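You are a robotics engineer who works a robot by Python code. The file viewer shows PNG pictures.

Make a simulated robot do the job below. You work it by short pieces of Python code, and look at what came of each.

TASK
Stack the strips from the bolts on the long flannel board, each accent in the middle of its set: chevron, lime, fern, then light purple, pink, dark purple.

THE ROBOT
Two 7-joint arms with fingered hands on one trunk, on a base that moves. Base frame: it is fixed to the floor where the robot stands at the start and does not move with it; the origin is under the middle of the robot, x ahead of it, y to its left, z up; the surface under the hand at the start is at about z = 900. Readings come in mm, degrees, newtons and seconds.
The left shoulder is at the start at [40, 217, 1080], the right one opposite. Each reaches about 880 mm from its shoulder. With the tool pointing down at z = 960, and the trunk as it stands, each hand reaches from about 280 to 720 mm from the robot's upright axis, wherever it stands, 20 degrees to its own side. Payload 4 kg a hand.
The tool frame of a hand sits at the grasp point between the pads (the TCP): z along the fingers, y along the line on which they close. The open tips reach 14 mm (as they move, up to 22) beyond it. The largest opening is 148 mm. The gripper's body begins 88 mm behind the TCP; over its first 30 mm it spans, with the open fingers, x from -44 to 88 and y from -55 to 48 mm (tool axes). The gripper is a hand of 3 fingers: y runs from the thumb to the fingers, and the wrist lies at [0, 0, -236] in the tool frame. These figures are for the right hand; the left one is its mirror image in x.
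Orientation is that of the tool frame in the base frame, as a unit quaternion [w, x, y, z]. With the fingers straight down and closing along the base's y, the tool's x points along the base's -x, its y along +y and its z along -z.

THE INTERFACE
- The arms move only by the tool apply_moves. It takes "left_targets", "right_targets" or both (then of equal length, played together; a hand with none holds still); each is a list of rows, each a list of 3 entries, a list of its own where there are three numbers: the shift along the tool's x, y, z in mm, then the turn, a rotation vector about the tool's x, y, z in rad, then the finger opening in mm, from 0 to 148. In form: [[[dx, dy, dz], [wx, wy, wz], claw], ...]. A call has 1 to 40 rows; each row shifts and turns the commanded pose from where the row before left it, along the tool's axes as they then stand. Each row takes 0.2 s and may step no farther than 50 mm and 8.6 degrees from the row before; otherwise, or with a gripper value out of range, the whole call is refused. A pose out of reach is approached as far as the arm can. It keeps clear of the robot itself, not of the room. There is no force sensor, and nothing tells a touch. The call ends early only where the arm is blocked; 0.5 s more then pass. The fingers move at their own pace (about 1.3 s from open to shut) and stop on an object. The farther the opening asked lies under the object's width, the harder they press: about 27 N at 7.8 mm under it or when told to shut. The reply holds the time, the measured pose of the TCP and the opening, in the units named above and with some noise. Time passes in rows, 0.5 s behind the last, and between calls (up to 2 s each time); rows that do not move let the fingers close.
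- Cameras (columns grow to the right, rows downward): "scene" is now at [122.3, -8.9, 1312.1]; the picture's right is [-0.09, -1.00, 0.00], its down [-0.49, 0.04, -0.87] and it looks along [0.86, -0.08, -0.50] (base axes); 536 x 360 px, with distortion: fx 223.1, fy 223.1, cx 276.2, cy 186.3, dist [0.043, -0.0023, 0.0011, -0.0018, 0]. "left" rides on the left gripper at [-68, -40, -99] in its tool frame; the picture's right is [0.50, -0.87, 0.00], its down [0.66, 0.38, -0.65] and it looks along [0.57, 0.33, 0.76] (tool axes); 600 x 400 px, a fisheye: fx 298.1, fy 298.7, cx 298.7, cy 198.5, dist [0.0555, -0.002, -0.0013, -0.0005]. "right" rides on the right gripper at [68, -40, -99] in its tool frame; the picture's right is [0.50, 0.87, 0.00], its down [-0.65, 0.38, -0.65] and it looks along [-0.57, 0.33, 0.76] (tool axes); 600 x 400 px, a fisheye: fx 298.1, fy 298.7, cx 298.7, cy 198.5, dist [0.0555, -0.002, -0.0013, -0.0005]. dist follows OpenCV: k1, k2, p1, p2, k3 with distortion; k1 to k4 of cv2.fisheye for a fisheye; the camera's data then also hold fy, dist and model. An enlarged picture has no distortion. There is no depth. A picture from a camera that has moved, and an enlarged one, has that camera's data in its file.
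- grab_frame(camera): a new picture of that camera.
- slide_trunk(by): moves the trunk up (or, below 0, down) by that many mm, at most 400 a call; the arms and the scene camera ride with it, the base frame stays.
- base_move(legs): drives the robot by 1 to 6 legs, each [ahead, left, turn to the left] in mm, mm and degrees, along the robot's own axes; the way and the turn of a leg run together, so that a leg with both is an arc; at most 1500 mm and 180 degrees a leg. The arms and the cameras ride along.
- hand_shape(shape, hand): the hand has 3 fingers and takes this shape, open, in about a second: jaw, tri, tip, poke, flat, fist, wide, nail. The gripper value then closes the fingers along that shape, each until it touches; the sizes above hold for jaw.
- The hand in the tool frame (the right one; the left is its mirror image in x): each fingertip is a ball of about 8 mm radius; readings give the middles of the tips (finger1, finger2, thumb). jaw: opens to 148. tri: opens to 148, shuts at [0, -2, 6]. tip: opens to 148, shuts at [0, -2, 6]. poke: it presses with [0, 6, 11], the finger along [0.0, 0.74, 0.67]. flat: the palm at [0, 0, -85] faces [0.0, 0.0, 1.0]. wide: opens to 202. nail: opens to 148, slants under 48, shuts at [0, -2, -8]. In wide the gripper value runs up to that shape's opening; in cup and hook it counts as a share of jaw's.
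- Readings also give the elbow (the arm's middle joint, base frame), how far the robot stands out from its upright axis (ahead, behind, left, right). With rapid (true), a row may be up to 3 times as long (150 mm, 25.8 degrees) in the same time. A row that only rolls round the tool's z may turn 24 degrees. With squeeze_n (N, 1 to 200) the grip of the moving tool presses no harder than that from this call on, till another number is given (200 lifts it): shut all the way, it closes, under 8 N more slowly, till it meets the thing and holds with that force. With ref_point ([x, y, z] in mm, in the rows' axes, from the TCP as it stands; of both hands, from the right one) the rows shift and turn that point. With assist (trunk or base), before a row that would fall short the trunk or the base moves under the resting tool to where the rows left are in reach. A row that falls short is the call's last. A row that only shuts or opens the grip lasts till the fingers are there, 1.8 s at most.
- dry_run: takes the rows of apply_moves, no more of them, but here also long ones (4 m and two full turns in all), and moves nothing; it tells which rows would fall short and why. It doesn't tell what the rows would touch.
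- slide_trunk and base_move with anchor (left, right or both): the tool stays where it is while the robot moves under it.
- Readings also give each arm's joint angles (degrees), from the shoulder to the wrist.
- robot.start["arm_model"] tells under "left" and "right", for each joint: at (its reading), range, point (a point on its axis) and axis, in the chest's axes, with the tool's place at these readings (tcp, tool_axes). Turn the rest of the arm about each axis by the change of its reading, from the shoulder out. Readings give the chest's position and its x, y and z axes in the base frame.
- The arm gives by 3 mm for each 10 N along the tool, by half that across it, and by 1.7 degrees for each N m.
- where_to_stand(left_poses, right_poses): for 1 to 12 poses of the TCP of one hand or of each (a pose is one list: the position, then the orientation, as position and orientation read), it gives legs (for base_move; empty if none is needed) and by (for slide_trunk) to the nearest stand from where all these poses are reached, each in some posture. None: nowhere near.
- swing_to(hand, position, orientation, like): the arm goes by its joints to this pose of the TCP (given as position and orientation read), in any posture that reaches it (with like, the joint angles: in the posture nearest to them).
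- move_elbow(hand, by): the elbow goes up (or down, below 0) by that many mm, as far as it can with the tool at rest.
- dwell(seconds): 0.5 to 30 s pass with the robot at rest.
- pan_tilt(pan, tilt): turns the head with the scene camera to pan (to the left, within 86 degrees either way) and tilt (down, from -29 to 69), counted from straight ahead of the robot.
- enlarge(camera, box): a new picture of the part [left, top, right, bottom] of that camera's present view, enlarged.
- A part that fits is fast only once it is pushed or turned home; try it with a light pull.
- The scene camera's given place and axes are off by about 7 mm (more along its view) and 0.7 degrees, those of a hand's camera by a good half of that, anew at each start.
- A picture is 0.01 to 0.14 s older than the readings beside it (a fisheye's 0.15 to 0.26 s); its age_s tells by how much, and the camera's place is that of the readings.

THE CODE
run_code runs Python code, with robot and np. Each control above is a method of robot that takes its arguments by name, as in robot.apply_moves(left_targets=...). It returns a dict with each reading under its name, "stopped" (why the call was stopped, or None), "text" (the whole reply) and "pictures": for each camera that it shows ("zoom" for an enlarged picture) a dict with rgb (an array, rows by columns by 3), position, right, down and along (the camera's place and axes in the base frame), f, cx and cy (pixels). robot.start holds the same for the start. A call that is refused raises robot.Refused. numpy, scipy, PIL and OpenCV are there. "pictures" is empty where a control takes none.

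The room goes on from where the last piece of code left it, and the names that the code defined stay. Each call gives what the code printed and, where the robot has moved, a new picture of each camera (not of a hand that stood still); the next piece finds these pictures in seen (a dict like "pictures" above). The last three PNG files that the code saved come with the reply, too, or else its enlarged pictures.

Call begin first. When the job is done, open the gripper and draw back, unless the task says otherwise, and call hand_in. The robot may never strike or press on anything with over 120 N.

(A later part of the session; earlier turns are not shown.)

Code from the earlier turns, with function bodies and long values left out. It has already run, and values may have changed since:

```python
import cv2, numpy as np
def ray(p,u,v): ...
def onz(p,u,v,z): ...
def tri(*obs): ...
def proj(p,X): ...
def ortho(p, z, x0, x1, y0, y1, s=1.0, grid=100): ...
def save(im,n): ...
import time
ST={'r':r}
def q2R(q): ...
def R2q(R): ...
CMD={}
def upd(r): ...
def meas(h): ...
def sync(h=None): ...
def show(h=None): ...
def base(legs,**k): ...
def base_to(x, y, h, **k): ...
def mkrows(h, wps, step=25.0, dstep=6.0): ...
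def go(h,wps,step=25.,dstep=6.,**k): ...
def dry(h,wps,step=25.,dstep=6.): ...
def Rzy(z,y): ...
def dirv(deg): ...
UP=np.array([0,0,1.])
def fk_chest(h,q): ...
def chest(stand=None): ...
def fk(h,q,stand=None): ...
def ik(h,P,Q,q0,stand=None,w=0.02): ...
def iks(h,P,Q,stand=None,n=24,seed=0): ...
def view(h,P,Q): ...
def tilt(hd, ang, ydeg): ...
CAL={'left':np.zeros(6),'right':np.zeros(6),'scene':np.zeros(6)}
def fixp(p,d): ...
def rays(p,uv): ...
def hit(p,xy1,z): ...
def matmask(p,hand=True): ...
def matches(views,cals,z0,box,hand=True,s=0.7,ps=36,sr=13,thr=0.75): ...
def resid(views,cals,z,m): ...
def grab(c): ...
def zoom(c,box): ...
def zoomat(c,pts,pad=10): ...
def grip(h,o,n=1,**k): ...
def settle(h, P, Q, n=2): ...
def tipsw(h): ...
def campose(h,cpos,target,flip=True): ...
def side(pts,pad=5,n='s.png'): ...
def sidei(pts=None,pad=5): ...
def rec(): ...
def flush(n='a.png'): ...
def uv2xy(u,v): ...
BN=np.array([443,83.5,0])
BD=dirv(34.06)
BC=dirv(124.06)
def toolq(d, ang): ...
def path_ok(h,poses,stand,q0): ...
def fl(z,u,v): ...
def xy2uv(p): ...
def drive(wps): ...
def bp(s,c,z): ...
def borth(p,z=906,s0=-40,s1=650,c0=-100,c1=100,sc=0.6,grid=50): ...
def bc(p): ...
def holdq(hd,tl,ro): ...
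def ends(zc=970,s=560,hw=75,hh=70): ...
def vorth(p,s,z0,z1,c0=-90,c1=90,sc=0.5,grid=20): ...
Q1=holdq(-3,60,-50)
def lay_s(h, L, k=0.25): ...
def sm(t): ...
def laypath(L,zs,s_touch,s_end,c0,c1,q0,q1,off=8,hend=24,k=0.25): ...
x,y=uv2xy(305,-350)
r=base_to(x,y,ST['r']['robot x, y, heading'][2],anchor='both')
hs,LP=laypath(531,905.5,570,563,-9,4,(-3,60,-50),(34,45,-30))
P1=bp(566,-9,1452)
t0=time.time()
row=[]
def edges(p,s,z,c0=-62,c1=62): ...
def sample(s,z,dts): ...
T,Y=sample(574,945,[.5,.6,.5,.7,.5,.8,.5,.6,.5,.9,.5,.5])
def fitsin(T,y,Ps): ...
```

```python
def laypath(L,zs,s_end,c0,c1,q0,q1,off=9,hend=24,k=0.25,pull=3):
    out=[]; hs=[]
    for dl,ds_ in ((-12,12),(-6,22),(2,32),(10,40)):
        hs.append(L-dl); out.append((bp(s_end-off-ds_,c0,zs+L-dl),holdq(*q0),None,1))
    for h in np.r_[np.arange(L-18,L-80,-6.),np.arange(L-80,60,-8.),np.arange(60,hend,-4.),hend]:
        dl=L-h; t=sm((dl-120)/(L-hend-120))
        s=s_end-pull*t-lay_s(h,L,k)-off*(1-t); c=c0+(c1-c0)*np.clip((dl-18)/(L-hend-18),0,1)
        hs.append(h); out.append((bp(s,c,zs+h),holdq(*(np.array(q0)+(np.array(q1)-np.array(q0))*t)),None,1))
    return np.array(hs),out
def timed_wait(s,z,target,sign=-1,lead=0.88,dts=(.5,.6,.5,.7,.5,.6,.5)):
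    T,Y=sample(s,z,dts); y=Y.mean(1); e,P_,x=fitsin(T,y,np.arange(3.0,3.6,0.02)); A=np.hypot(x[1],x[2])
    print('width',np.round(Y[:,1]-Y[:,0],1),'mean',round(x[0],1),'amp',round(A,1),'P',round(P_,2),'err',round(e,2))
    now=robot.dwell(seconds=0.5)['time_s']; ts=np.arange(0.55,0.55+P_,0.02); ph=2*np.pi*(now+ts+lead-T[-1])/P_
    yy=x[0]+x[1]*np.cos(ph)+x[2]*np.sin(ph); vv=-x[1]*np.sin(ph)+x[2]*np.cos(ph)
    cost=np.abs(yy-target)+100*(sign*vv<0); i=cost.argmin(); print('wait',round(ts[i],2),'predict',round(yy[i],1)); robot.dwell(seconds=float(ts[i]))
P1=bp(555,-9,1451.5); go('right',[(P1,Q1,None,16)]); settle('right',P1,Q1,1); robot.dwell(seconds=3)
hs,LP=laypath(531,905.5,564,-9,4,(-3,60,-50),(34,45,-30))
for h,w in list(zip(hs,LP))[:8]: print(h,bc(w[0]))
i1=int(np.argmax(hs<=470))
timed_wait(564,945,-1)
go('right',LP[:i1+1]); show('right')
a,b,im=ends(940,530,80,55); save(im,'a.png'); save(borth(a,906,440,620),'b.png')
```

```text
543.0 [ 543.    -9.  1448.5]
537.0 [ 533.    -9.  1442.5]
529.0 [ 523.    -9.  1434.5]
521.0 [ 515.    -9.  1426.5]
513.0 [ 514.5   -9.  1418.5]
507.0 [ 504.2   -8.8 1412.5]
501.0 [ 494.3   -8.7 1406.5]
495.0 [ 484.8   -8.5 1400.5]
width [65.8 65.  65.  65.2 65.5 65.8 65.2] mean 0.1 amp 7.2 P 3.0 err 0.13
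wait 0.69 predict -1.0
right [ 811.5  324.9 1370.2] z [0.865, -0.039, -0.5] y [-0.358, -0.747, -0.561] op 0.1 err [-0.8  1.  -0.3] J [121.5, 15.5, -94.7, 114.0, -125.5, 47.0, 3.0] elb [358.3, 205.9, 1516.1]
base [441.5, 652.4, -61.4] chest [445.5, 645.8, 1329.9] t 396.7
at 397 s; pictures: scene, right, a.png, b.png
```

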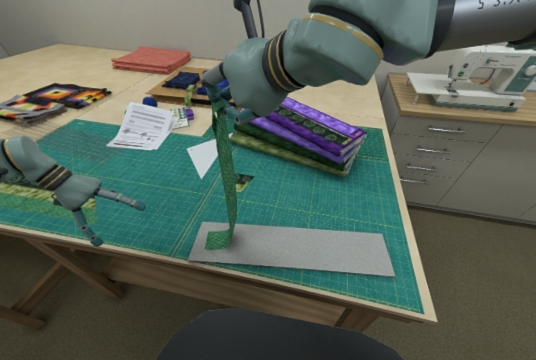

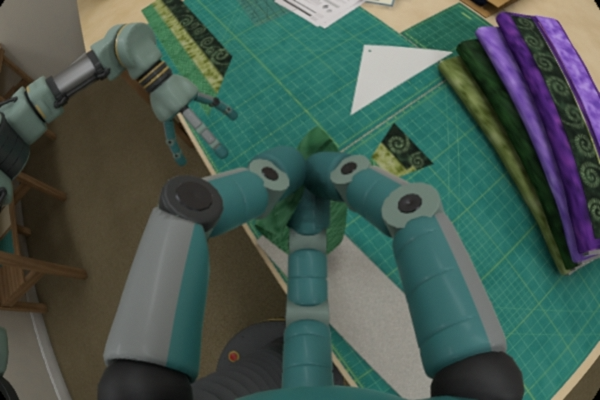

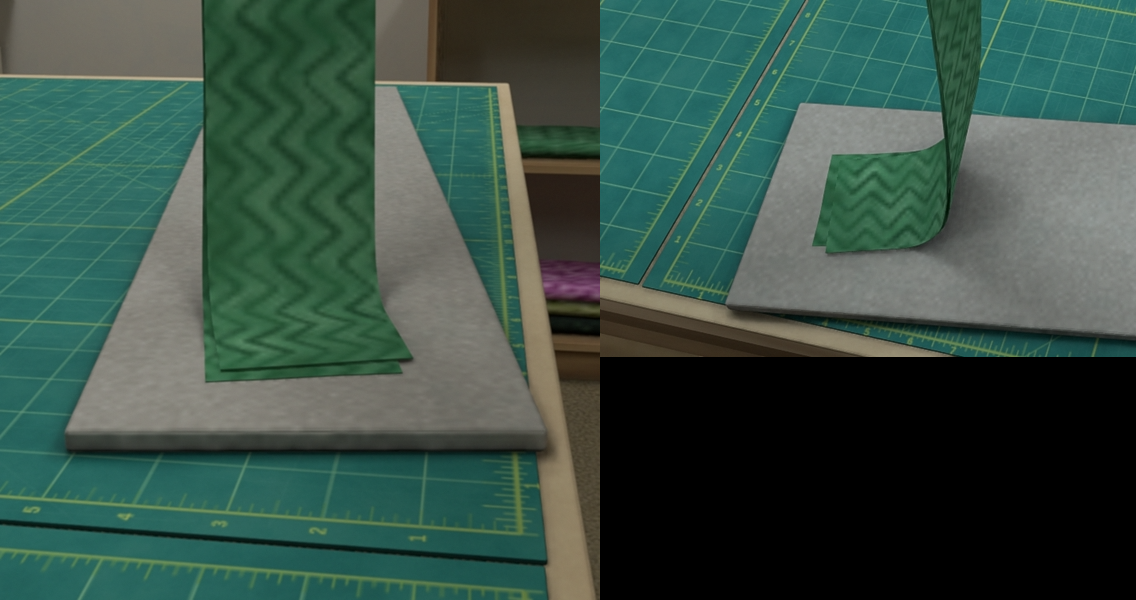

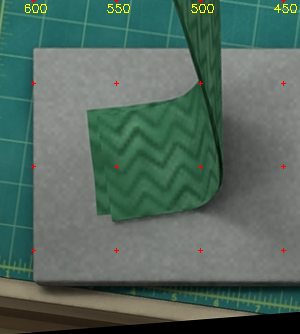

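```python
Pn,Qn=CMD['right']; out=[]
for k in range(1,5):
    go('right',[(Pn-BD*20*k,Qn)],step=5); robot.dwell(seconds=1)
    a=zoomat('scene',[bp(440,-90,906),bp(440,90,906),bp(620,-90,906),bp(620,90,906)],2); out.append(borth(a,906,440,620))
save(np.hstack(out),'b.png'); print(bc(CMD['right'][0]))
```

```text
[ 360.6   -7.7 1370.5]
at 407 s; pictures: scene, right, b.png
```

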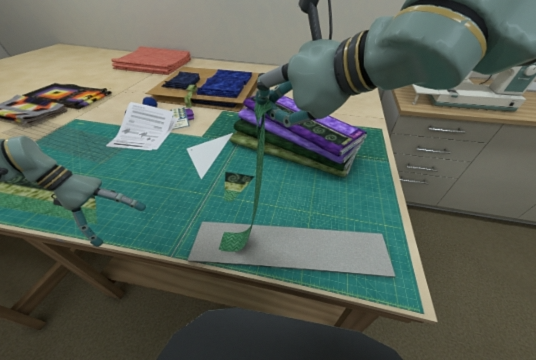

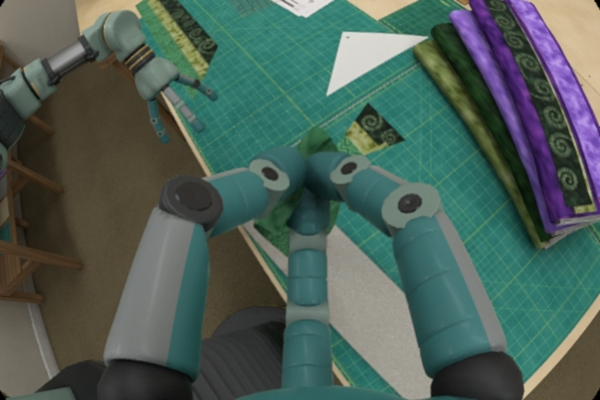

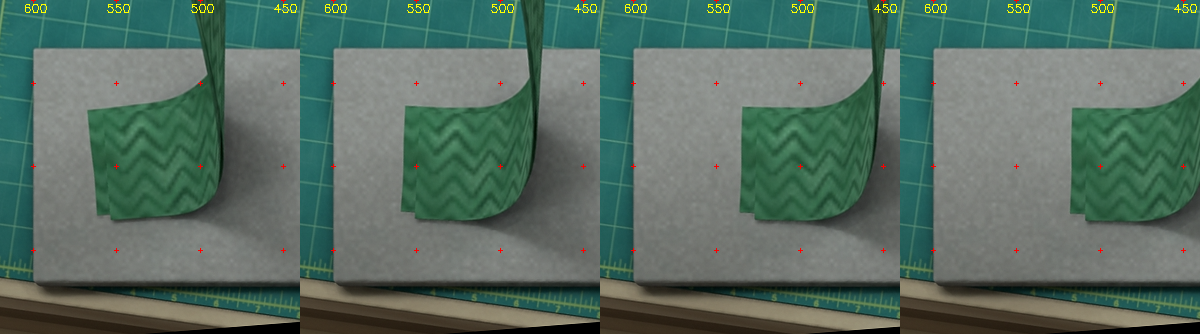

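```python
print([(k,round(lay_s(465,531,k),1)) for k in (.25,.4,.5,.6)])
go('right',[(bp(480,-8,1420),Qn),(bp(510,-9,1452),Q1)],step=4); P1=bp(571,-9,1451.5); go('right',[(P1,Q1,None,16)]); settle('right',P1,Q1,1); robot.dwell(seconds=6)
hs,LP=laypath(531,905.5,580,-9,4,(-3,60,-50),(34,45,-30))
timed_wait(580,945,-1,dts=(.5,.6,.5,.7,.5,.6,.5,.7,.5))
go('right',LP[:i1+1]); out=[]
def endpic(s0=440,s1=620,z=906):
    a=zoomat('scene',[bp(s0,-90,z),bp(s0,90,z),bp(s1,-90,z),bp(s1,90,z)],2); return borth(a,z,s0,s1)
out.append(endpic())
Pn,Qn=CMD['right']; go('right',[(bp(567-156,-8,Pn[2]),Qn)],step=5); robot.dwell(seconds=1); out.append(endpic())
save(np.hstack(out),'b.png')
```

```text
[(0.25, np.float64(114.4)), (0.4, np.float64(126.1)), (0.5, np.float64(132.0)), (0.6, np.float64(136.9))]
width [65.2 65.2 65.8 66.5 66.  65.5 65.  64.5 64.8] mean -1.2 amp 5.4 P 3.6 err 1.09
wait 3.05 predict -1.0
at 442 s; pictures: scene, right, b.png
```

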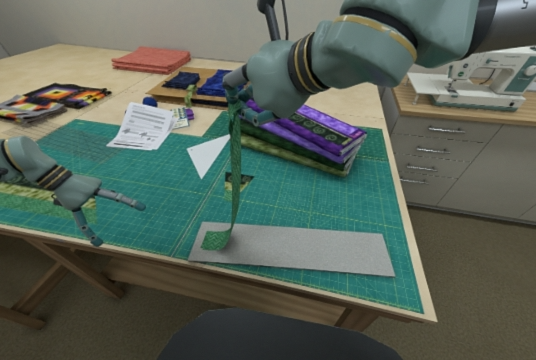

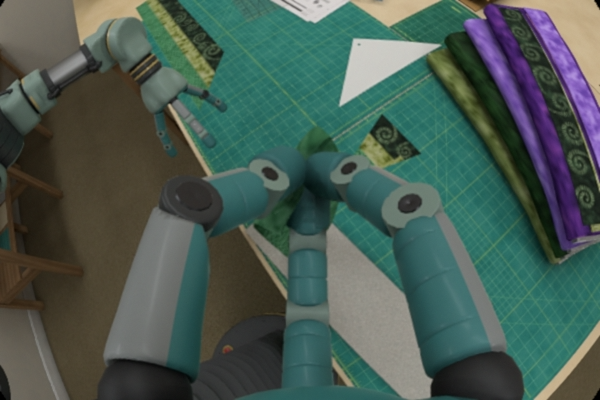

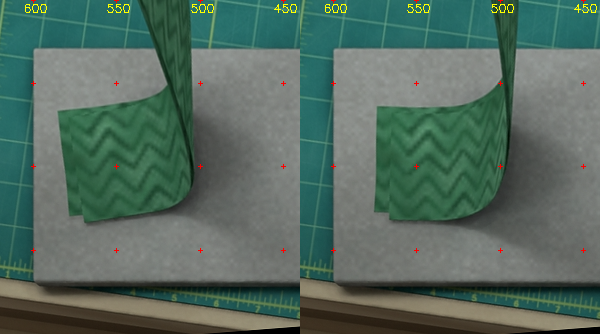

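```python
hs,LP=laypath(531,905.5,574,-9,4,(-3,60,-50),(34,45,-30),k=0.8,pull=8)
i1=int(np.argmax(hs<=460)); i2=int(np.argmax(hs<=170)); print(bc(LP[i1][0]),bc(LP[i2][0]))
upd(robot.pan_tilt(pan=5,tilt=52))
go('right',LP[i1:i2+1]); show('right')
def boardpic(z=906,**k):
    a=zoomat('scene',[bp(-30,-90,z),bp(-30,90,z),bp(640,-90,z),bp(640,90,z)],2); return borth(a,z,**k)
save(boardpic(),'b.png'); z=zoomat('left',[bp(600,-70,906),bp(600,70,906),bp(100,0,1090)],3); save(z['rgb'][::-1,::-1].copy(),'a.png')
```

```text
[ 410.6   -7.6 1364.5] [  97.9    0.3 1068.5]
right [ 523.3  139.5 1068.5] z [0.699, 0.293, -0.652] y [-0.259, -0.746, -0.614] op 0.1 err [-0.6  0.9  0. ] J [87.3, 58.4, -107.2, 101.8, -59.3, 46.6, -117.3] elb [112.3, 178.0, 1316.2]
base [441.5, 652.4, -61.4] chest [442.6, 645.5, 1334.8] t 452.3
at 452 s; pictures: scene, right, b.png, a.png
```

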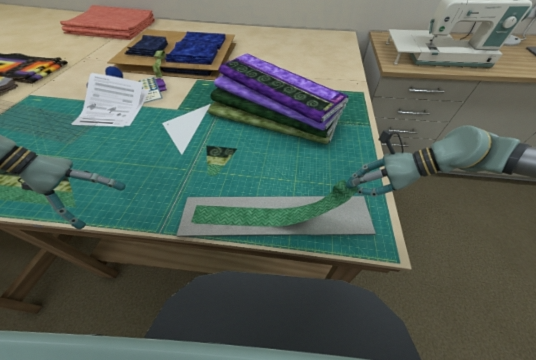

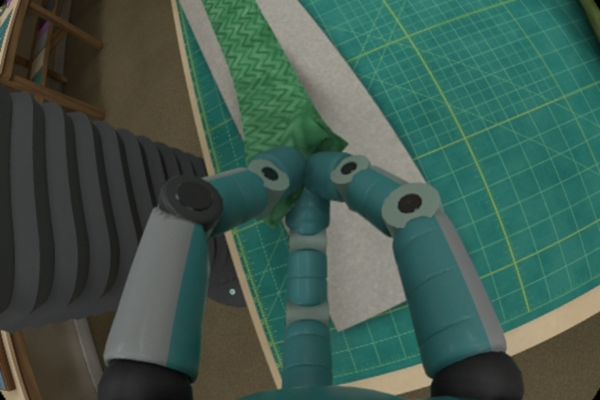

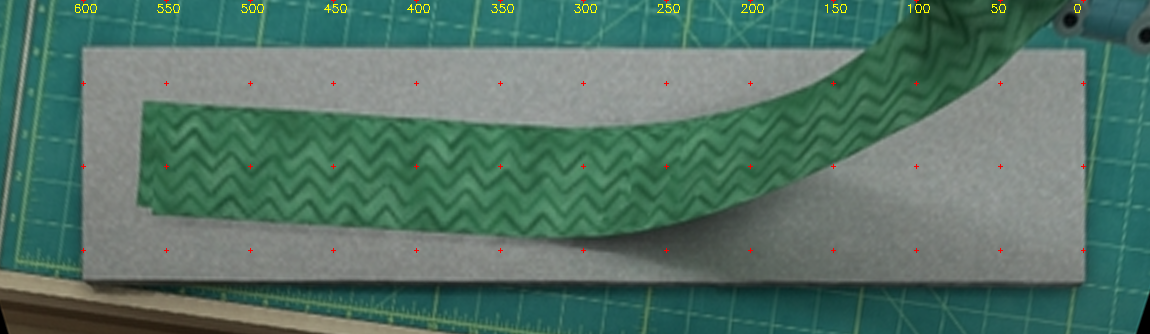

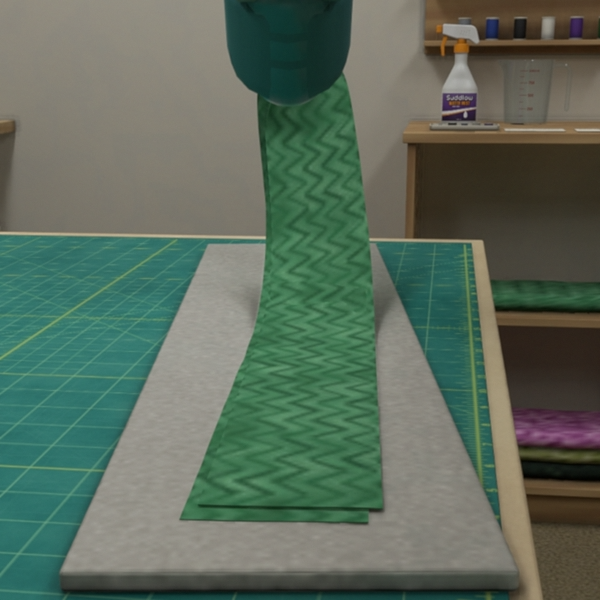

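```python
i3=int(np.argmax(hs<=60))
go('right',LP[i2+1:i3+1]); show('right')
save(boardpic(),'b.png'); p=meas('right')[0]; z=zoomat('scene',[p+BD*80+UP*30,p-BD*60-UP*70+BC*40],3); save(z['rgb'],'a.png')
```

```text
right [478.3 113.2 966. ] z [0.594, 0.383, -0.707] y [-0.237, -0.757, -0.609] op 0.1 err [-2.2  0.7  0.5] J [75.9, 53.2, -106.1, 82.1, -58.2, 60.3, -140.5] elb [136.8, 174.0, 1265.8]
base [441.5, 652.4, -61.4] chest [442.5, 645.3, 1334.8] t 455.4
at 455 s; pictures: scene, right, b.png, a.png
```

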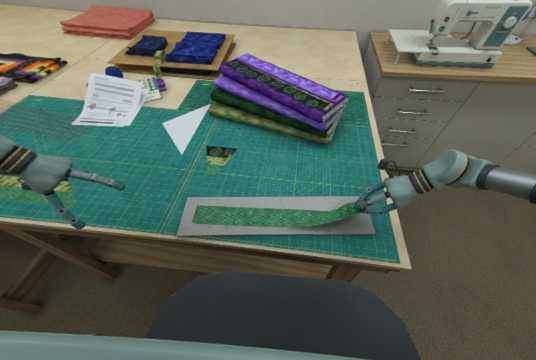

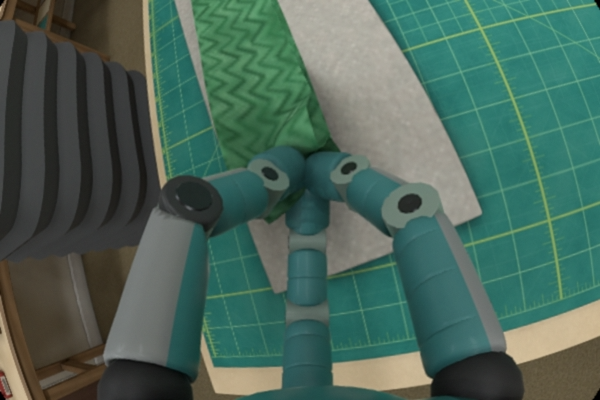

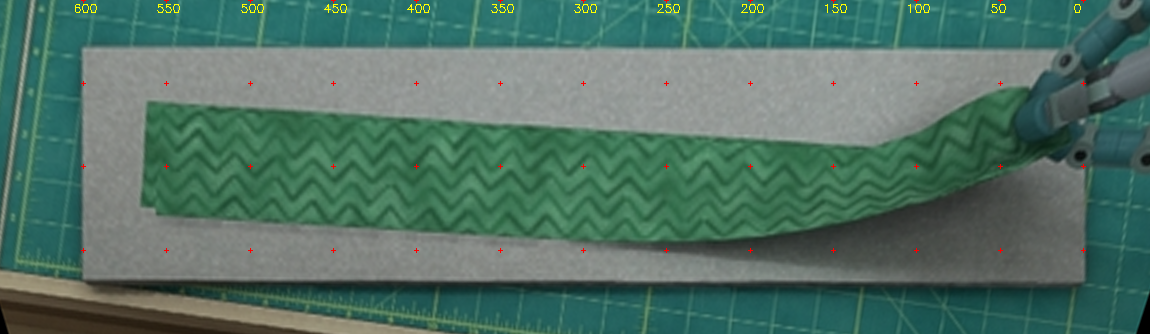

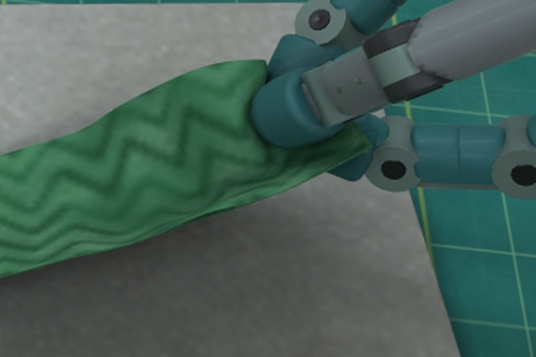

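```python
hsB,LB=laypath(531,905.5,563,-9,4,(-3,60,-50),(34,45,-30),k=0.3,pull=0)
j=[i for i in range(len(hsB)) if 70<=hsB[i]<=510][::-1][::2]
go('right',[LB[i] for i in j]); go('right',[(bp(535,-9,1452),Q1)],step=5)
upd(robot.pan_tilt(pan=10,tilt=48))
P1=bp(581,-8,1451.5); go('right',[(P1,Q1,None,16)]); settle('right',P1,Q1,1); robot.dwell(seconds=6)
hs,LP=laypath(531,905.5,590,-8,4,(-3,60,-50),(0,50,-40))
i1=int(np.argmax(hs<=470))
timed_wait(590,945,0,dts=(.5,.6,.5,.7,.5,.6,.5,.7,.5))
go('right',LP[:i1+1]); out=[endpic()]
Pn,Qn=CMD['right']; go('right',[(bp(580-163,-8,Pn[2]),Qn)],step=5); robot.dwell(seconds=1); out.append(endpic())
save(np.hstack(out),'b.png')
```

```text
width [66.5 62.8 75.  72.2 62.  68.5 62.8 74.2 67.5] mean -0.6 amp 5.5 P 3.22 err 1.44
wait 3.19 predict 0.0
at 492 s; pictures: scene, right, b.png
```

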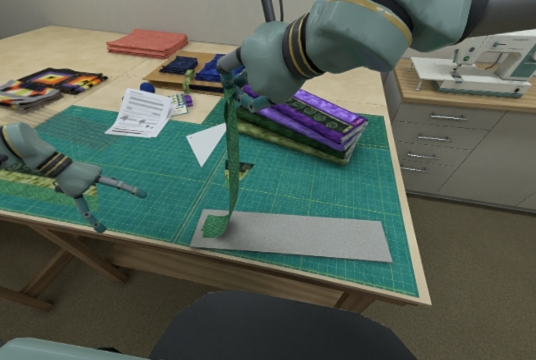

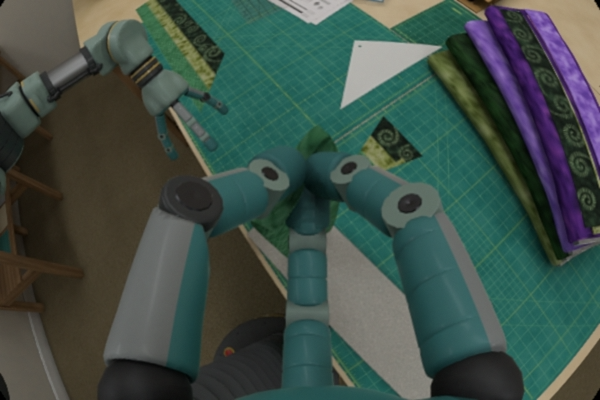

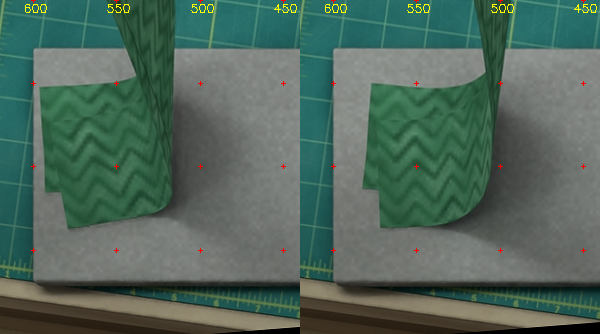

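```python
def calm(s,z,wmax,tries=5,wait=10):
    for k in range(tries):
        robot.dwell(seconds=wait); T,Y=sample(s,z,(.5,.5,.6,.5,.5)); w=Y[:,1]-Y[:,0]; print('w',w,'c',Y.mean(1))
        if w.max()<wmax: return True
    return False
go('right',[(bp(490,-8,1420),Qn),(bp(535,-8,1452),Q1)],step=4); go('right',[(P1,Q1,None,16)]); settle('right',P1,Q1,1)
if calm(590,945,68):
    timed_wait(590,945,0,dts=(.5,.6,.5,.7,.5,.6,.5,.7,.5))
    go('right',LP[:i1+1]); out=[endpic()]
    Pn,Qn=CMD['right']; go('right',[(bp(582-163,-8,Pn[2]),Qn)],step=5); robot.dwell(seconds=1); out.append(endpic())
    save(np.hstack(out),'b.png')
```

```text
w [74.  74.8 64.2 72.  99. ] c [  7.8  -3.4  -3.1   4.8 -12.5]
w [80.8 78.  62.2 67.5 93.8] c [  7.1  -6.8   0.9   3.  -15.1]
w [72.  96.  75.2 71.  77. ] c [  3.8 -14.    5.1  -3.2  -6. ]
w [78.5 80.2 65.2 66.  94.5] c [  8.   -7.6   0.9   2.8 -14.8]
w [62.5 71.5 95.2 77.  70.8] c [ -0.2   4.2 -14.4   6.2  -3.6]
at 567 s; pictures: scene, right
```

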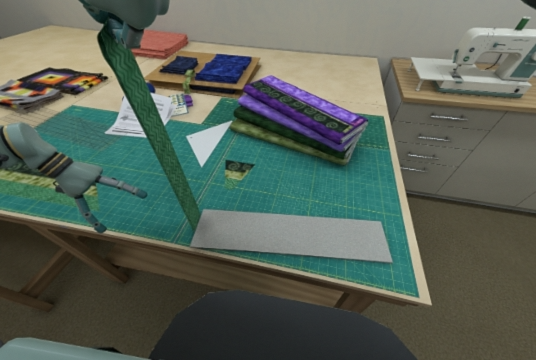

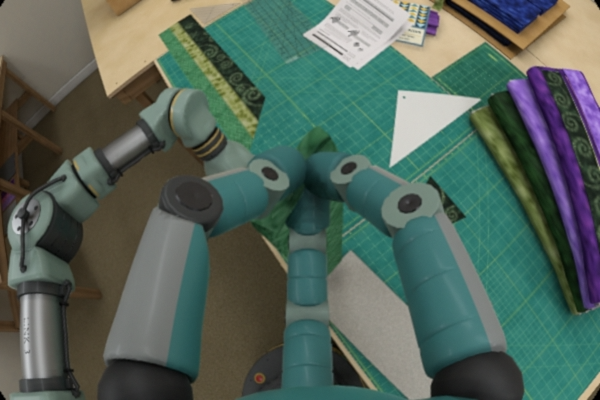

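```python
def taps(s,c,ztouch,Q,n=6,down=13,up=6):
    wps=[]
    for k in range(n):
        wps+=[(bp(s,c,ztouch-down),Q,None,2),(bp(s,c,ztouch-down),Q,None,1),(bp(s,c,ztouch+up),Q,None,2)]+([(bp(s,c,ztouch+up),Q,None,1)] if k%2 else [])
    wps+=[(bp(s,c,ztouch+15),Q,None,3)]
    go('right',wps)
go('right',[(bp(570,-8,1451.5),Q1,None,5)])
taps(570,-8,1436.5,Q1)
go('right',[(P1,Q1,None,12)])
T,Y=sample(590,945,(.5,.5,.6,.5,.5,.7,.5,.5)); print(Y[:,1]-Y[:,0],Y.mean(1))
save(vorth(grab('left'),590,900,970),'b.png')
```

```text
[64.8 64.8 65.  65.8 65.2 64.5 64.8 65.5] [-0.1  0.1  0.5  0.4 -0.1  0.   0.1  0.5]
at 584 s; pictures: scene, b.png
```

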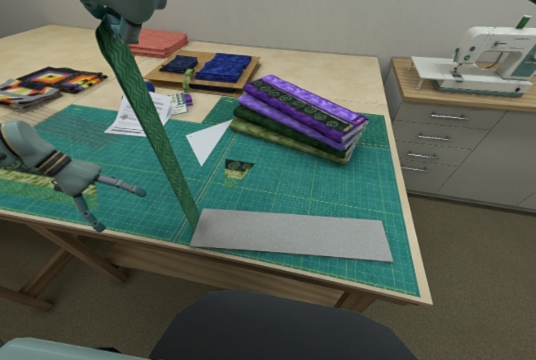

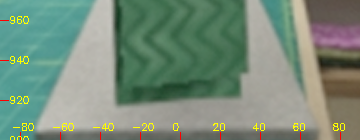

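```python
go('right',LP[:i1+1]); out=[endpic()]
Pn,Qn=CMD['right']; go('right',[(bp(582-163,-9,Pn[2]),Qn)],step=5); robot.dwell(seconds=1); out.append(endpic())
save(np.hstack(out),'b.png'); print(bc(CMD['right'][0]),bc(meas('right')[0]))
```

```text
[ 419.    -9.  1370.5] [ 419.5   -8.  1369.9]
at 590 s; pictures: scene, right, b.png
```

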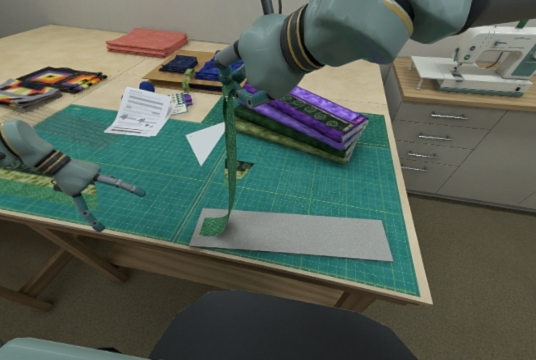

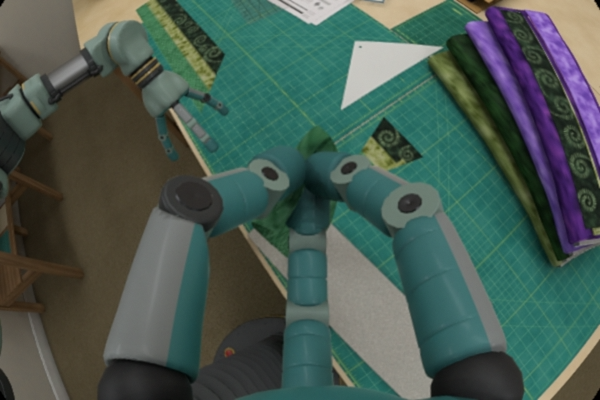

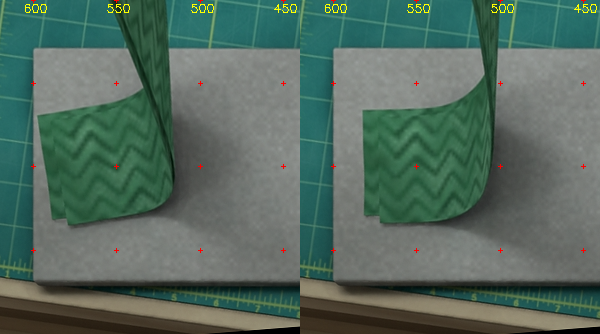

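```python
hs,LP=laypath(531,905.5,580,-9,-2,(-3,60,-50),(0,50,-40),k=0.6,pull=0)
i1=int(np.argmax(hs<=440)); i2=int(np.argmax(hs<=230)); print(bc(LP[i1][0]),bc(LP[i2][0]))
upd(robot.pan_tilt(pan=5,tilt=52))
go('right',[LP[i1][:2]],step=8); go('right',LP[i1+1:i2+1])
save(boardpic(),'b.png')
```

```text
[ 388.6   -7.9 1340.5] [ 161.1   -4.9 1132.5]
at 599 s; pictures: scene, right, b.png
```

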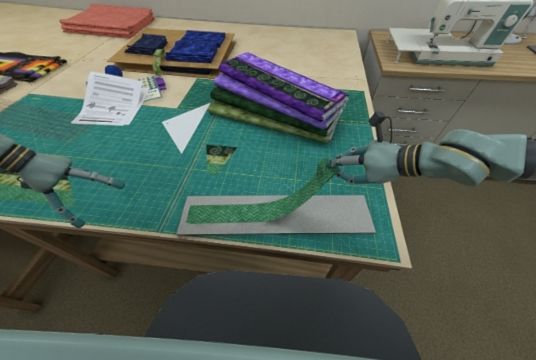

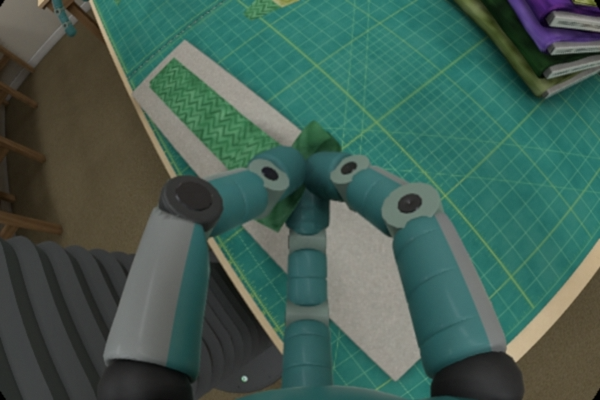

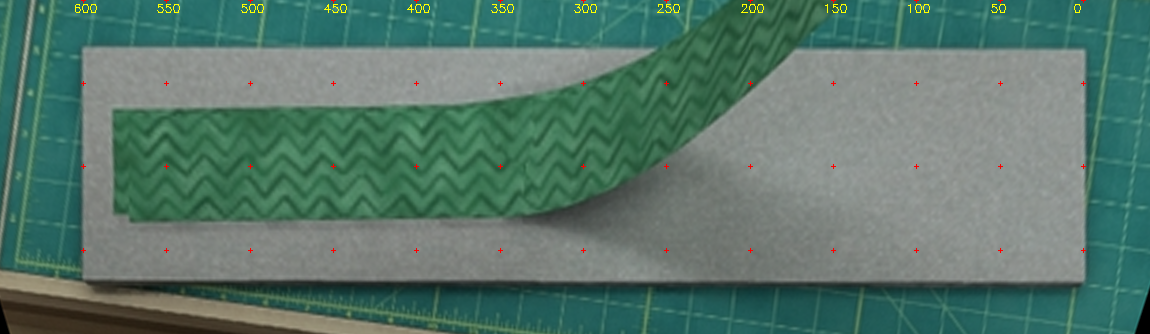

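```python
def laycont(L,zs,h0,h1,se0,se1,c0,c1,q0,q1,off0,off1,k=0.6,dh=8):
    n=max(2,int(np.ceil((h0-h1)/dh))); out=[]
    for t in np.linspace(0,1,n+1)[1:]:
        h=h0+(h1-h0)*t
        out.append((bp(se0+(se1-se0)*t-lay_s(h,L,k)-(off0+(off1-off0)*t),c0+(c1-c0)*t,zs+h),holdq(*(np.array(q0)+(np.array(q1)-np.array(q0))*t)),None,1))
    return out
W=laycont(531,905.5,227,50,580,572,-5,0,(-1.5,56,-45),(3,48,-38),5,0); print(bc(W[0][0]),bc(W[-1][0]))
go('right',W); show('right')
def handpic():
    p=meas('right')[0]; z=zoomat('scene',[p+BD*80+UP*30,p-BD*60-UP*50+BC*40],3); z2=zoom('right',[180,60,440,260])
    return np.hstack([z['rgb'],cv2.resize(z2['rgb'],(int(357*z2['rgb'].shape[1]/z2['rgb'].shape[0]),357))])
save(boardpic(),'b.png'); save(handpic(),'a.png')
```

```text
[ 154.4   -4.8 1124.8] [ 51.1   0.  955.5]
right [484.5 113.5 956.5] z [0.741, 0.035, -0.67] y [-0.497, -0.642, -0.584] op 0.1 err [-0.9  1.4  1. ] J [97.8, 51.5, -147.5, 102.5, -140.3, -14.0, 2.6] elb [142.3, 165.7, 1336.1]
base [441.5, 652.4, -61.4] chest [443.6, 644.4, 1326.9] t 604.6
at 605 s; pictures: scene, right, b.png, a.png
```

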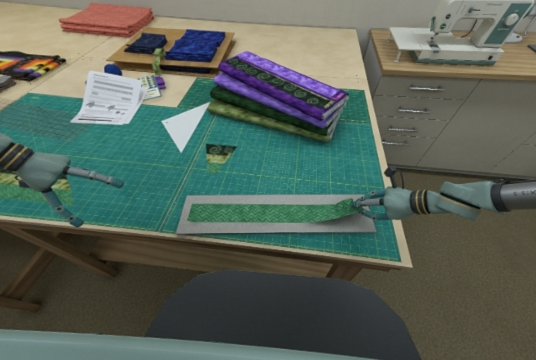

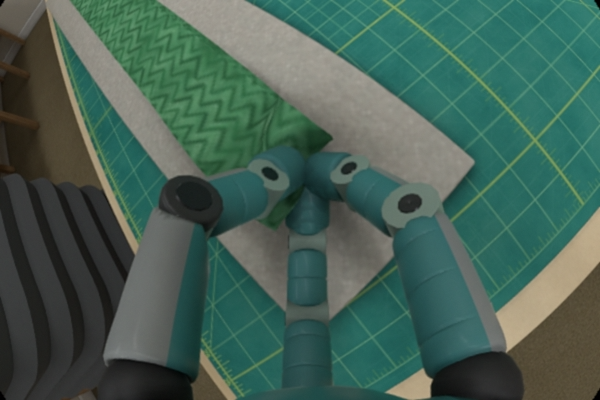

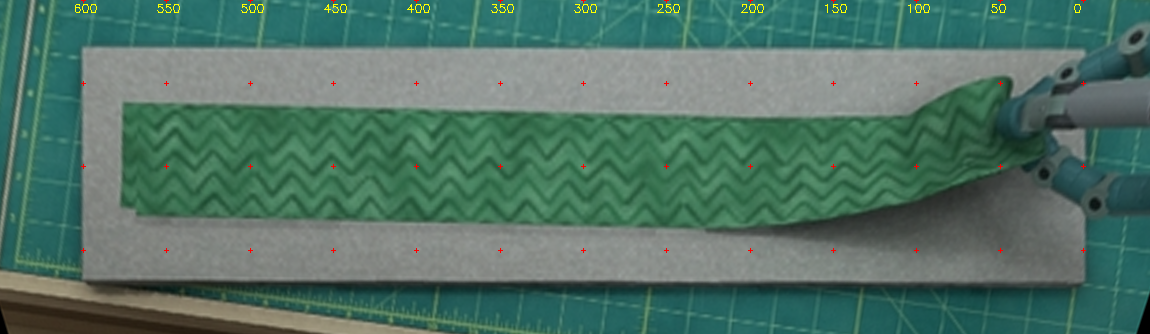

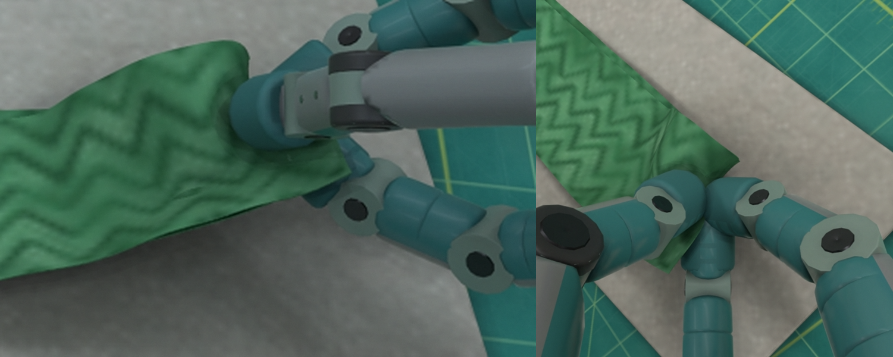

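```python
Qf=holdq(8,42,-35); W=[(bp(46,-4,930),Qf)]
print(dry('right',W+[(bp(25,-4,935),Qf),(bp(0,-4,990),Qf)],step=5,dstep=2))
go('right',W,step=3,dstep=1.5); show('right'); o=[handpic()]
r=grip('right',22,3); print(r['right_fingertips']); o.append(handpic())
go('right',[(bp(15,-2,932),Qf)],step=5); o.append(handpic())
save(np.vstack(o),'a.png')
```

```text
right hand would fall short: row 9, 13, 16, 19, 22 (row 9: joint 3, 5 at its end (1 is at the shoulder); short by 6.0 mm and 1.0 degrees; another posture of the arm reaches the last pose; with assist the robot looks for a place from which the rows are in reach)
right fingertips at the last pose, as now bent (base frame): [[447.0, 77.0, 984.0], [443.0, 84.0, 982.0], [453.0, 88.0, 991.0]]
right [483.3 108.6 929.5] z [0.67, 0.084, -0.737] y [-0.524, -0.649, -0.551] op 0.1 err [-0.   2.7 -0.5] J [95.9, 47.3, -147.5, 96.8, -161.9, -16.1, 26.6] elb [165.6, 158.8, 1329.6]
base [441.5, 652.4, -61.4] chest [443.7, 644.5, 1326.9] t 606.9
[[17.5, 9.7, 6.4], [-15.6, 8.5, 4.9], [-0.9, -19.5, 6.3]]
at 610 s; pictures: scene, right, a.png
```

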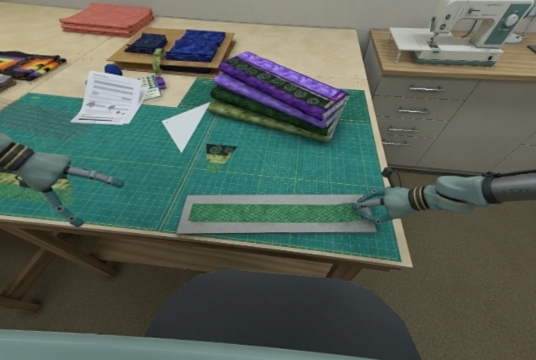

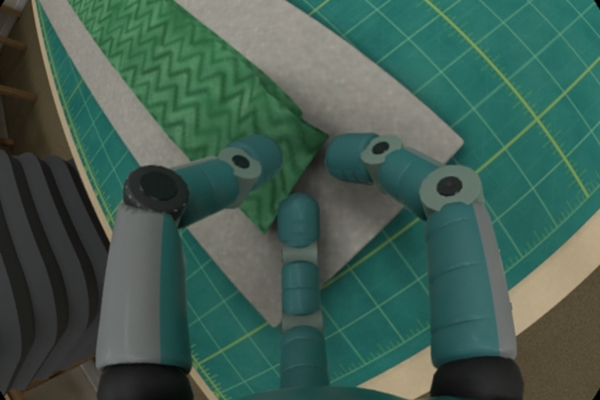

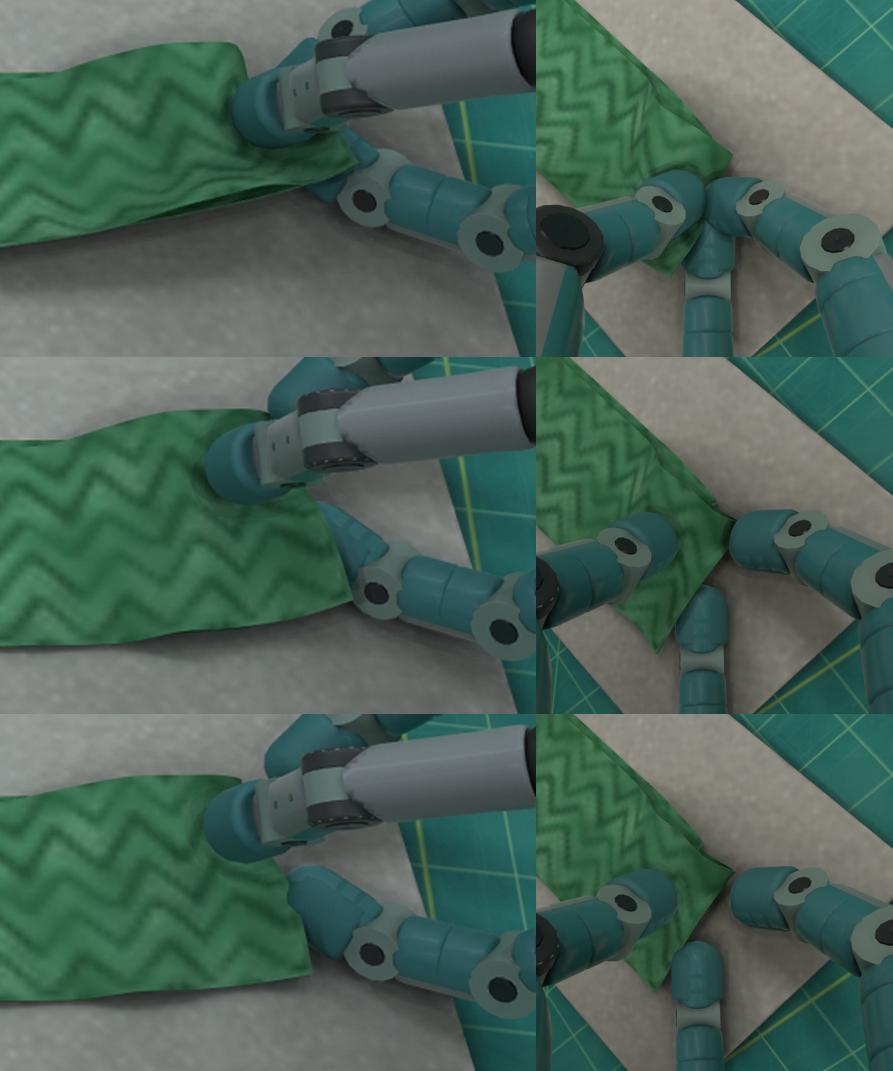

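```python
print(ST['r']['text'][:900]); show('right')
_go=go
def go(h,wps,step=25.,dstep=6.,**k):
    r=_go(h,wps,step,dstep,**k); e=np.linalg.norm(meas(h)[0]-CMD[h][0]); ea=np.degrees((meas(h)[1].inv()*CMD[h][1]).magnitude())
    if e>5 or ea>2.5: print('!! off by',round(e,1),round(ea,1),[l for l in r['text'].split('\n') if 'short' in l or 'stop' in l]); 
    return r
sync('right'); p=meas('right')[0]
print(dry('right',[(p+UP*40,holdq(15,35,-25)),(bp(40,-40,1050),holdq(25,20,-10))],step=10,dstep=3))
```

```text
time_s: 610.2
left_position: [1087.4, 520.5, 1018.8]
left_orientation: [-0.282, -0.51, 0.813, -0.009]
left_opening: 147.8
left_shape: jaw
left_fingertips: [[-70.4, 41.1, 6.2], [71.0, 41.1, 5.9], [-0.6, -81.7, 6.0]]
left_joint angles: [66.5, 76.7, -80.2, 69.0, -85.6, 95.1, -8.6]
left_elbow: [1005.5, 791.9, 1286.5]
right_position: [475.0, 101.9, 933.4]
right_orientation: [-0.188, 0.852, -0.375, 0.312]
right_opening: 22.6
right_shape: jaw
right_fingertips: [[17.5, 9.7, 6.4], [-15.9, 6.6, 5.8], [-0.9, -19.5, 6.3]]
right_joint angles: [96.2, 48.2, -147.9, 95.2, -162.5, -19.0, 28.3]
right_elbow: [165.0, 159.3, 1330.4]
right hand out of reach, approached as far as the arm can: row 4 (row 4: joint 3, 5 at its end (1 is at the shoulder); short by 6.0 mm and 1.0 degrees)
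right joints allow a turn about the tool's z of: [140.0, -200.0]
trunk travel left (down, up): [-500.0, 6.0]
robot x, y, heading
right [475.  101.9 933.4] z [0.673, 0.086, -0.734] y [-0.522, -0.648, -0.555] op 22.6 err [18.5 11.7  1.4] J [96.2, 48.2, -147.9, 95.2, -162.5, -19.0, 28.3] elb [165.0, 159.3, 1330.4]
base [441.5, 652.5, -61.4] chest [444.8, 646.8, 1327.5] t 610.2
right hand would fall short: row 1, 2, 3, 4, 5, 6, 7, 8, 9, 10, 11, 12, 13 (row 1: joint 3, 5 at its end (1 is at the shoulder); short by 10.0 mm and 2.0 degrees; another posture of the arm reaches the last pose; with assist the robot looks for a place from which the rows are in reach)
right fingertips at the last pose, as now bent (base frame): [[500.0, 54.0, 1038.0], [483.0, 83.0, 1037.0], [512.0, 84.0, 1047.0]]
at 610 s; pictures: scene
```

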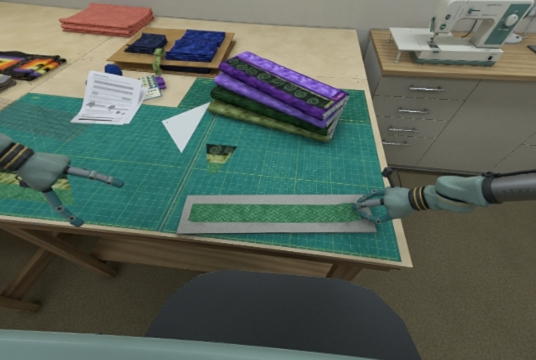

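```python
p,R=CMD['right']
for nm,W in [('up',[(p+UP*60,R)]),('up tilt+',[(p+UP*60,holdq(3,50,-38))]),('up tilt++',[(p+UP*40-BD*5,holdq(0,55,-38))]),('up hd-',[(p+UP*40,holdq(-8,44,-35))])]:
    print(nm,dry('right',W,step=10,dstep=3)[:200])
```

```text
up right hand would fall short: row 2, 4, 6 (row 2: joint 3, 5 at its end (1 is at the shoulder); short by 12.0 mm and 1.0 degrees; another posture of the arm reaches the last pose; with assist the robot
up tilt+ every row is in reach
right fingertips at the last pose, as now bent (base frame): [[480.0, 83.0, 987.0], [467.0, 110.0, 973.0], [486.0, 114.0, 997.0]]
up tilt++ every row is in reach
right fingertips at the last pose, as now bent (base frame): [[475.0, 79.0, 968.0], [464.0, 107.0, 953.0], [482.0, 111.0, 978.0]]
up hd- every row is in reach
right fingertips at the last pose, as now bent (base frame): [[475.0, 82.0, 966.0], [467.0, 112.0, 954.0], [489.0, 111.0, 976.0]]
at 610 s; pictures: scene
```

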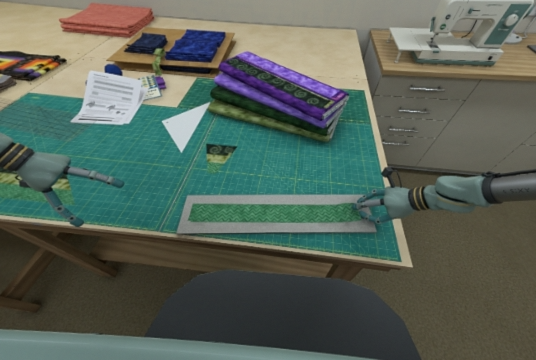

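```python
go('right',[(p+UP*40-BD*5,holdq(0,55,-38))],step=6,dstep=2); 
W=[(bp(100,-10,1150),holdq(-3,60,-45))]; print(dry('right',W,step=20)[:200]); go('right',W,step=20); show('right')
save(boardpic(),'b.png')
z=zoomat('scene',[bp(20,-50,906),bp(20,50,906),bp(140,-50,906),bp(140,50,906)],3); save(z['rgb'],'a.png')
```

```text
every row is in reach
right fingertips at the last pose, as now bent (base frame): [[535.0, 112.0, 1147.0], [524.0, 137.0, 1126.0], [541.0, 144.0, 1155.0]]
right [ 529.5  131.8 1146.3] z [0.866, -0.042, -0.498] y [-0.386, -0.688, -0.614] op 23.7 err [-1.9  0.6 -3.7] J [118.4, 59.9, -143.4, 121.3, -152.1, -3.3, 14.8] elb [87.9, 200.7, 1409.4]
base [441.5, 652.4, -61.4] chest [442.4, 644.9, 1336.4] t 614.7
at 615 s; pictures: scene, right, b.png, a.png
```

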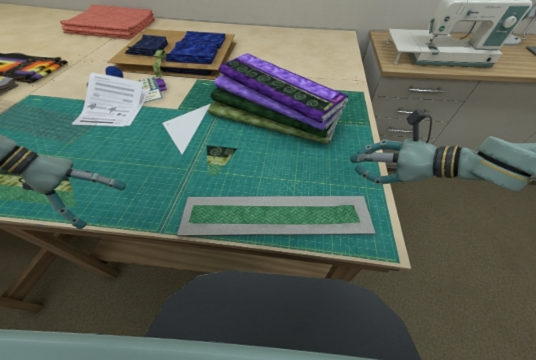

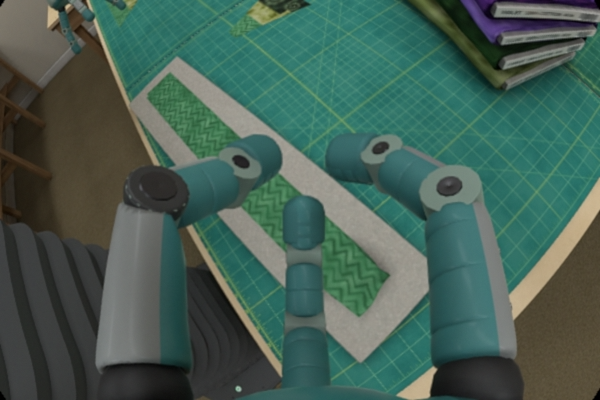

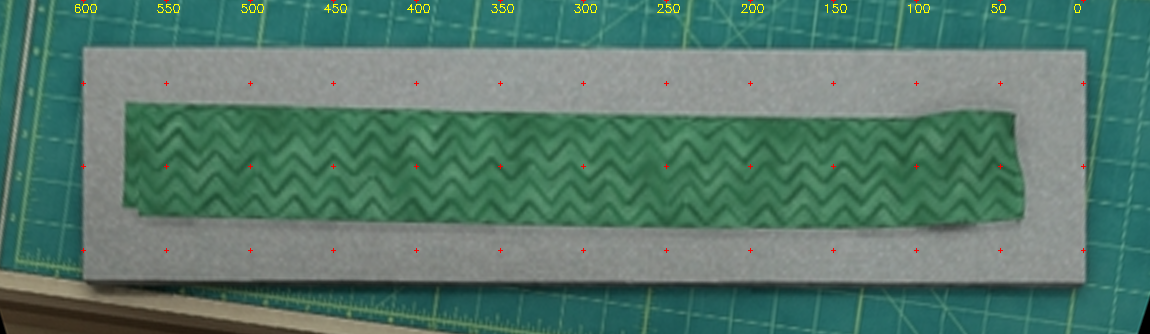

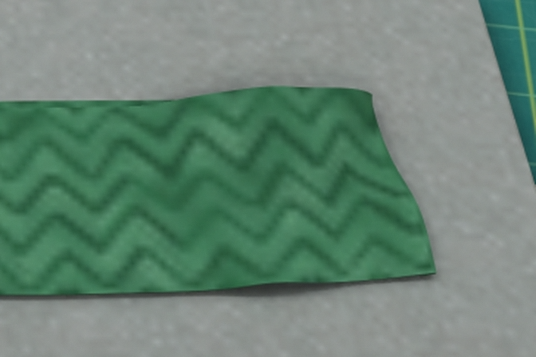

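```python
grip('right',148)
PR,QR=campose('right',bp(40,-290,1000),bp(70,0,930))
print(PR,np.round(QR.as_matrix(),2).tolist(),(PR+QR.apply([[71,41,6],[-71,41,6],[0,-82,6]]))[:,2])
for m_,q in iks('right',PR,QR,n=16)[:4]: print(round(m_),q,fk('right',q)[2][3])
PR,QR=campose('right',bp(-250,-100,985),bp(70,0,925))
print(PR,np.round(QR.as_matrix(),2).tolist(),(PR+QR.apply([[71,41,6],[-71,41,6],[0,-82,6]]))[:,2])
for m_,q in iks('right',PR,QR,n=16)[:4]: print(round(m_),q,fk('right',q)[2][3])
PR,QR=campose('right',bp(20,280,985),bp(70,0,925))
print(PR,np.round(QR.as_matrix(),2).tolist(),(PR+QR.apply([[71,41,6],[-71,41,6],[0,-82,6]]))[:,2])
for m_,q in iks('right',PR,QR,n=16)[:4]: print(round(m_),q,fk('right',q)[2][3])
```

```text
[580.5 -27.2 965.6] [[-0.11, -0.96, -0.28], [-0.86, -0.05, 0.51], [-0.51, 0.29, -0.81]] [ 936.8 1008.6  936.9]
[368.5 -42.3 957.8] [[-0.81, -0.43, 0.39], [-0.21, 0.84, 0.49], [-0.55, 0.31, -0.78]] [ 927.3 1004.8  927.4]
[388.8 239.1 954. ] [[-0.12, 0.9, 0.42], [0.84, 0.32, -0.43], [-0.52, 0.3, -0.8]] [924.4 998.9 924.4]
at 617 s; pictures: scene, right
```

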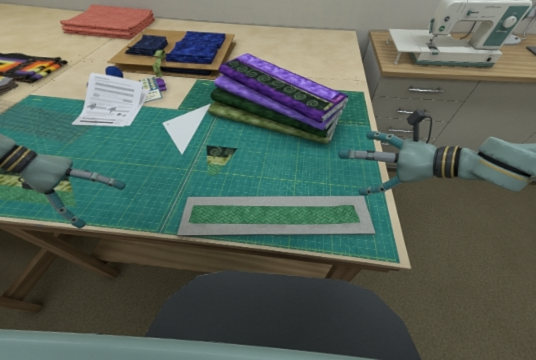

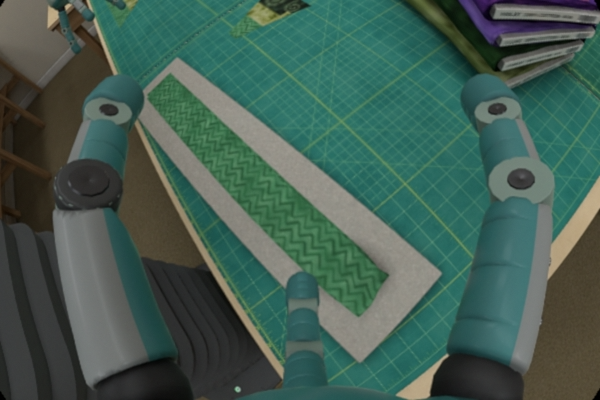

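```python
z=zoomat('left',[bp(40,-60,900),bp(40,60,900),bp(120,0,930)],10); save(z['rgb'][::-1,::-1].copy(),'a.png')
z2=zoomat('right',[bp(20,-50,906),bp(20,50,906),bp(140,-50,906),bp(140,50,906)],3); save(z2['rgb'],'b.png')
for h_ in (0,10,20): print(h_,599-proj(z,bp(60,-30,905.5+h_))[0])
```

```text
0 [214.4 314.1]
10 [214.2 287.8]
20 [214.  261.4]
at 617 s; pictures: a.png, b.png
```

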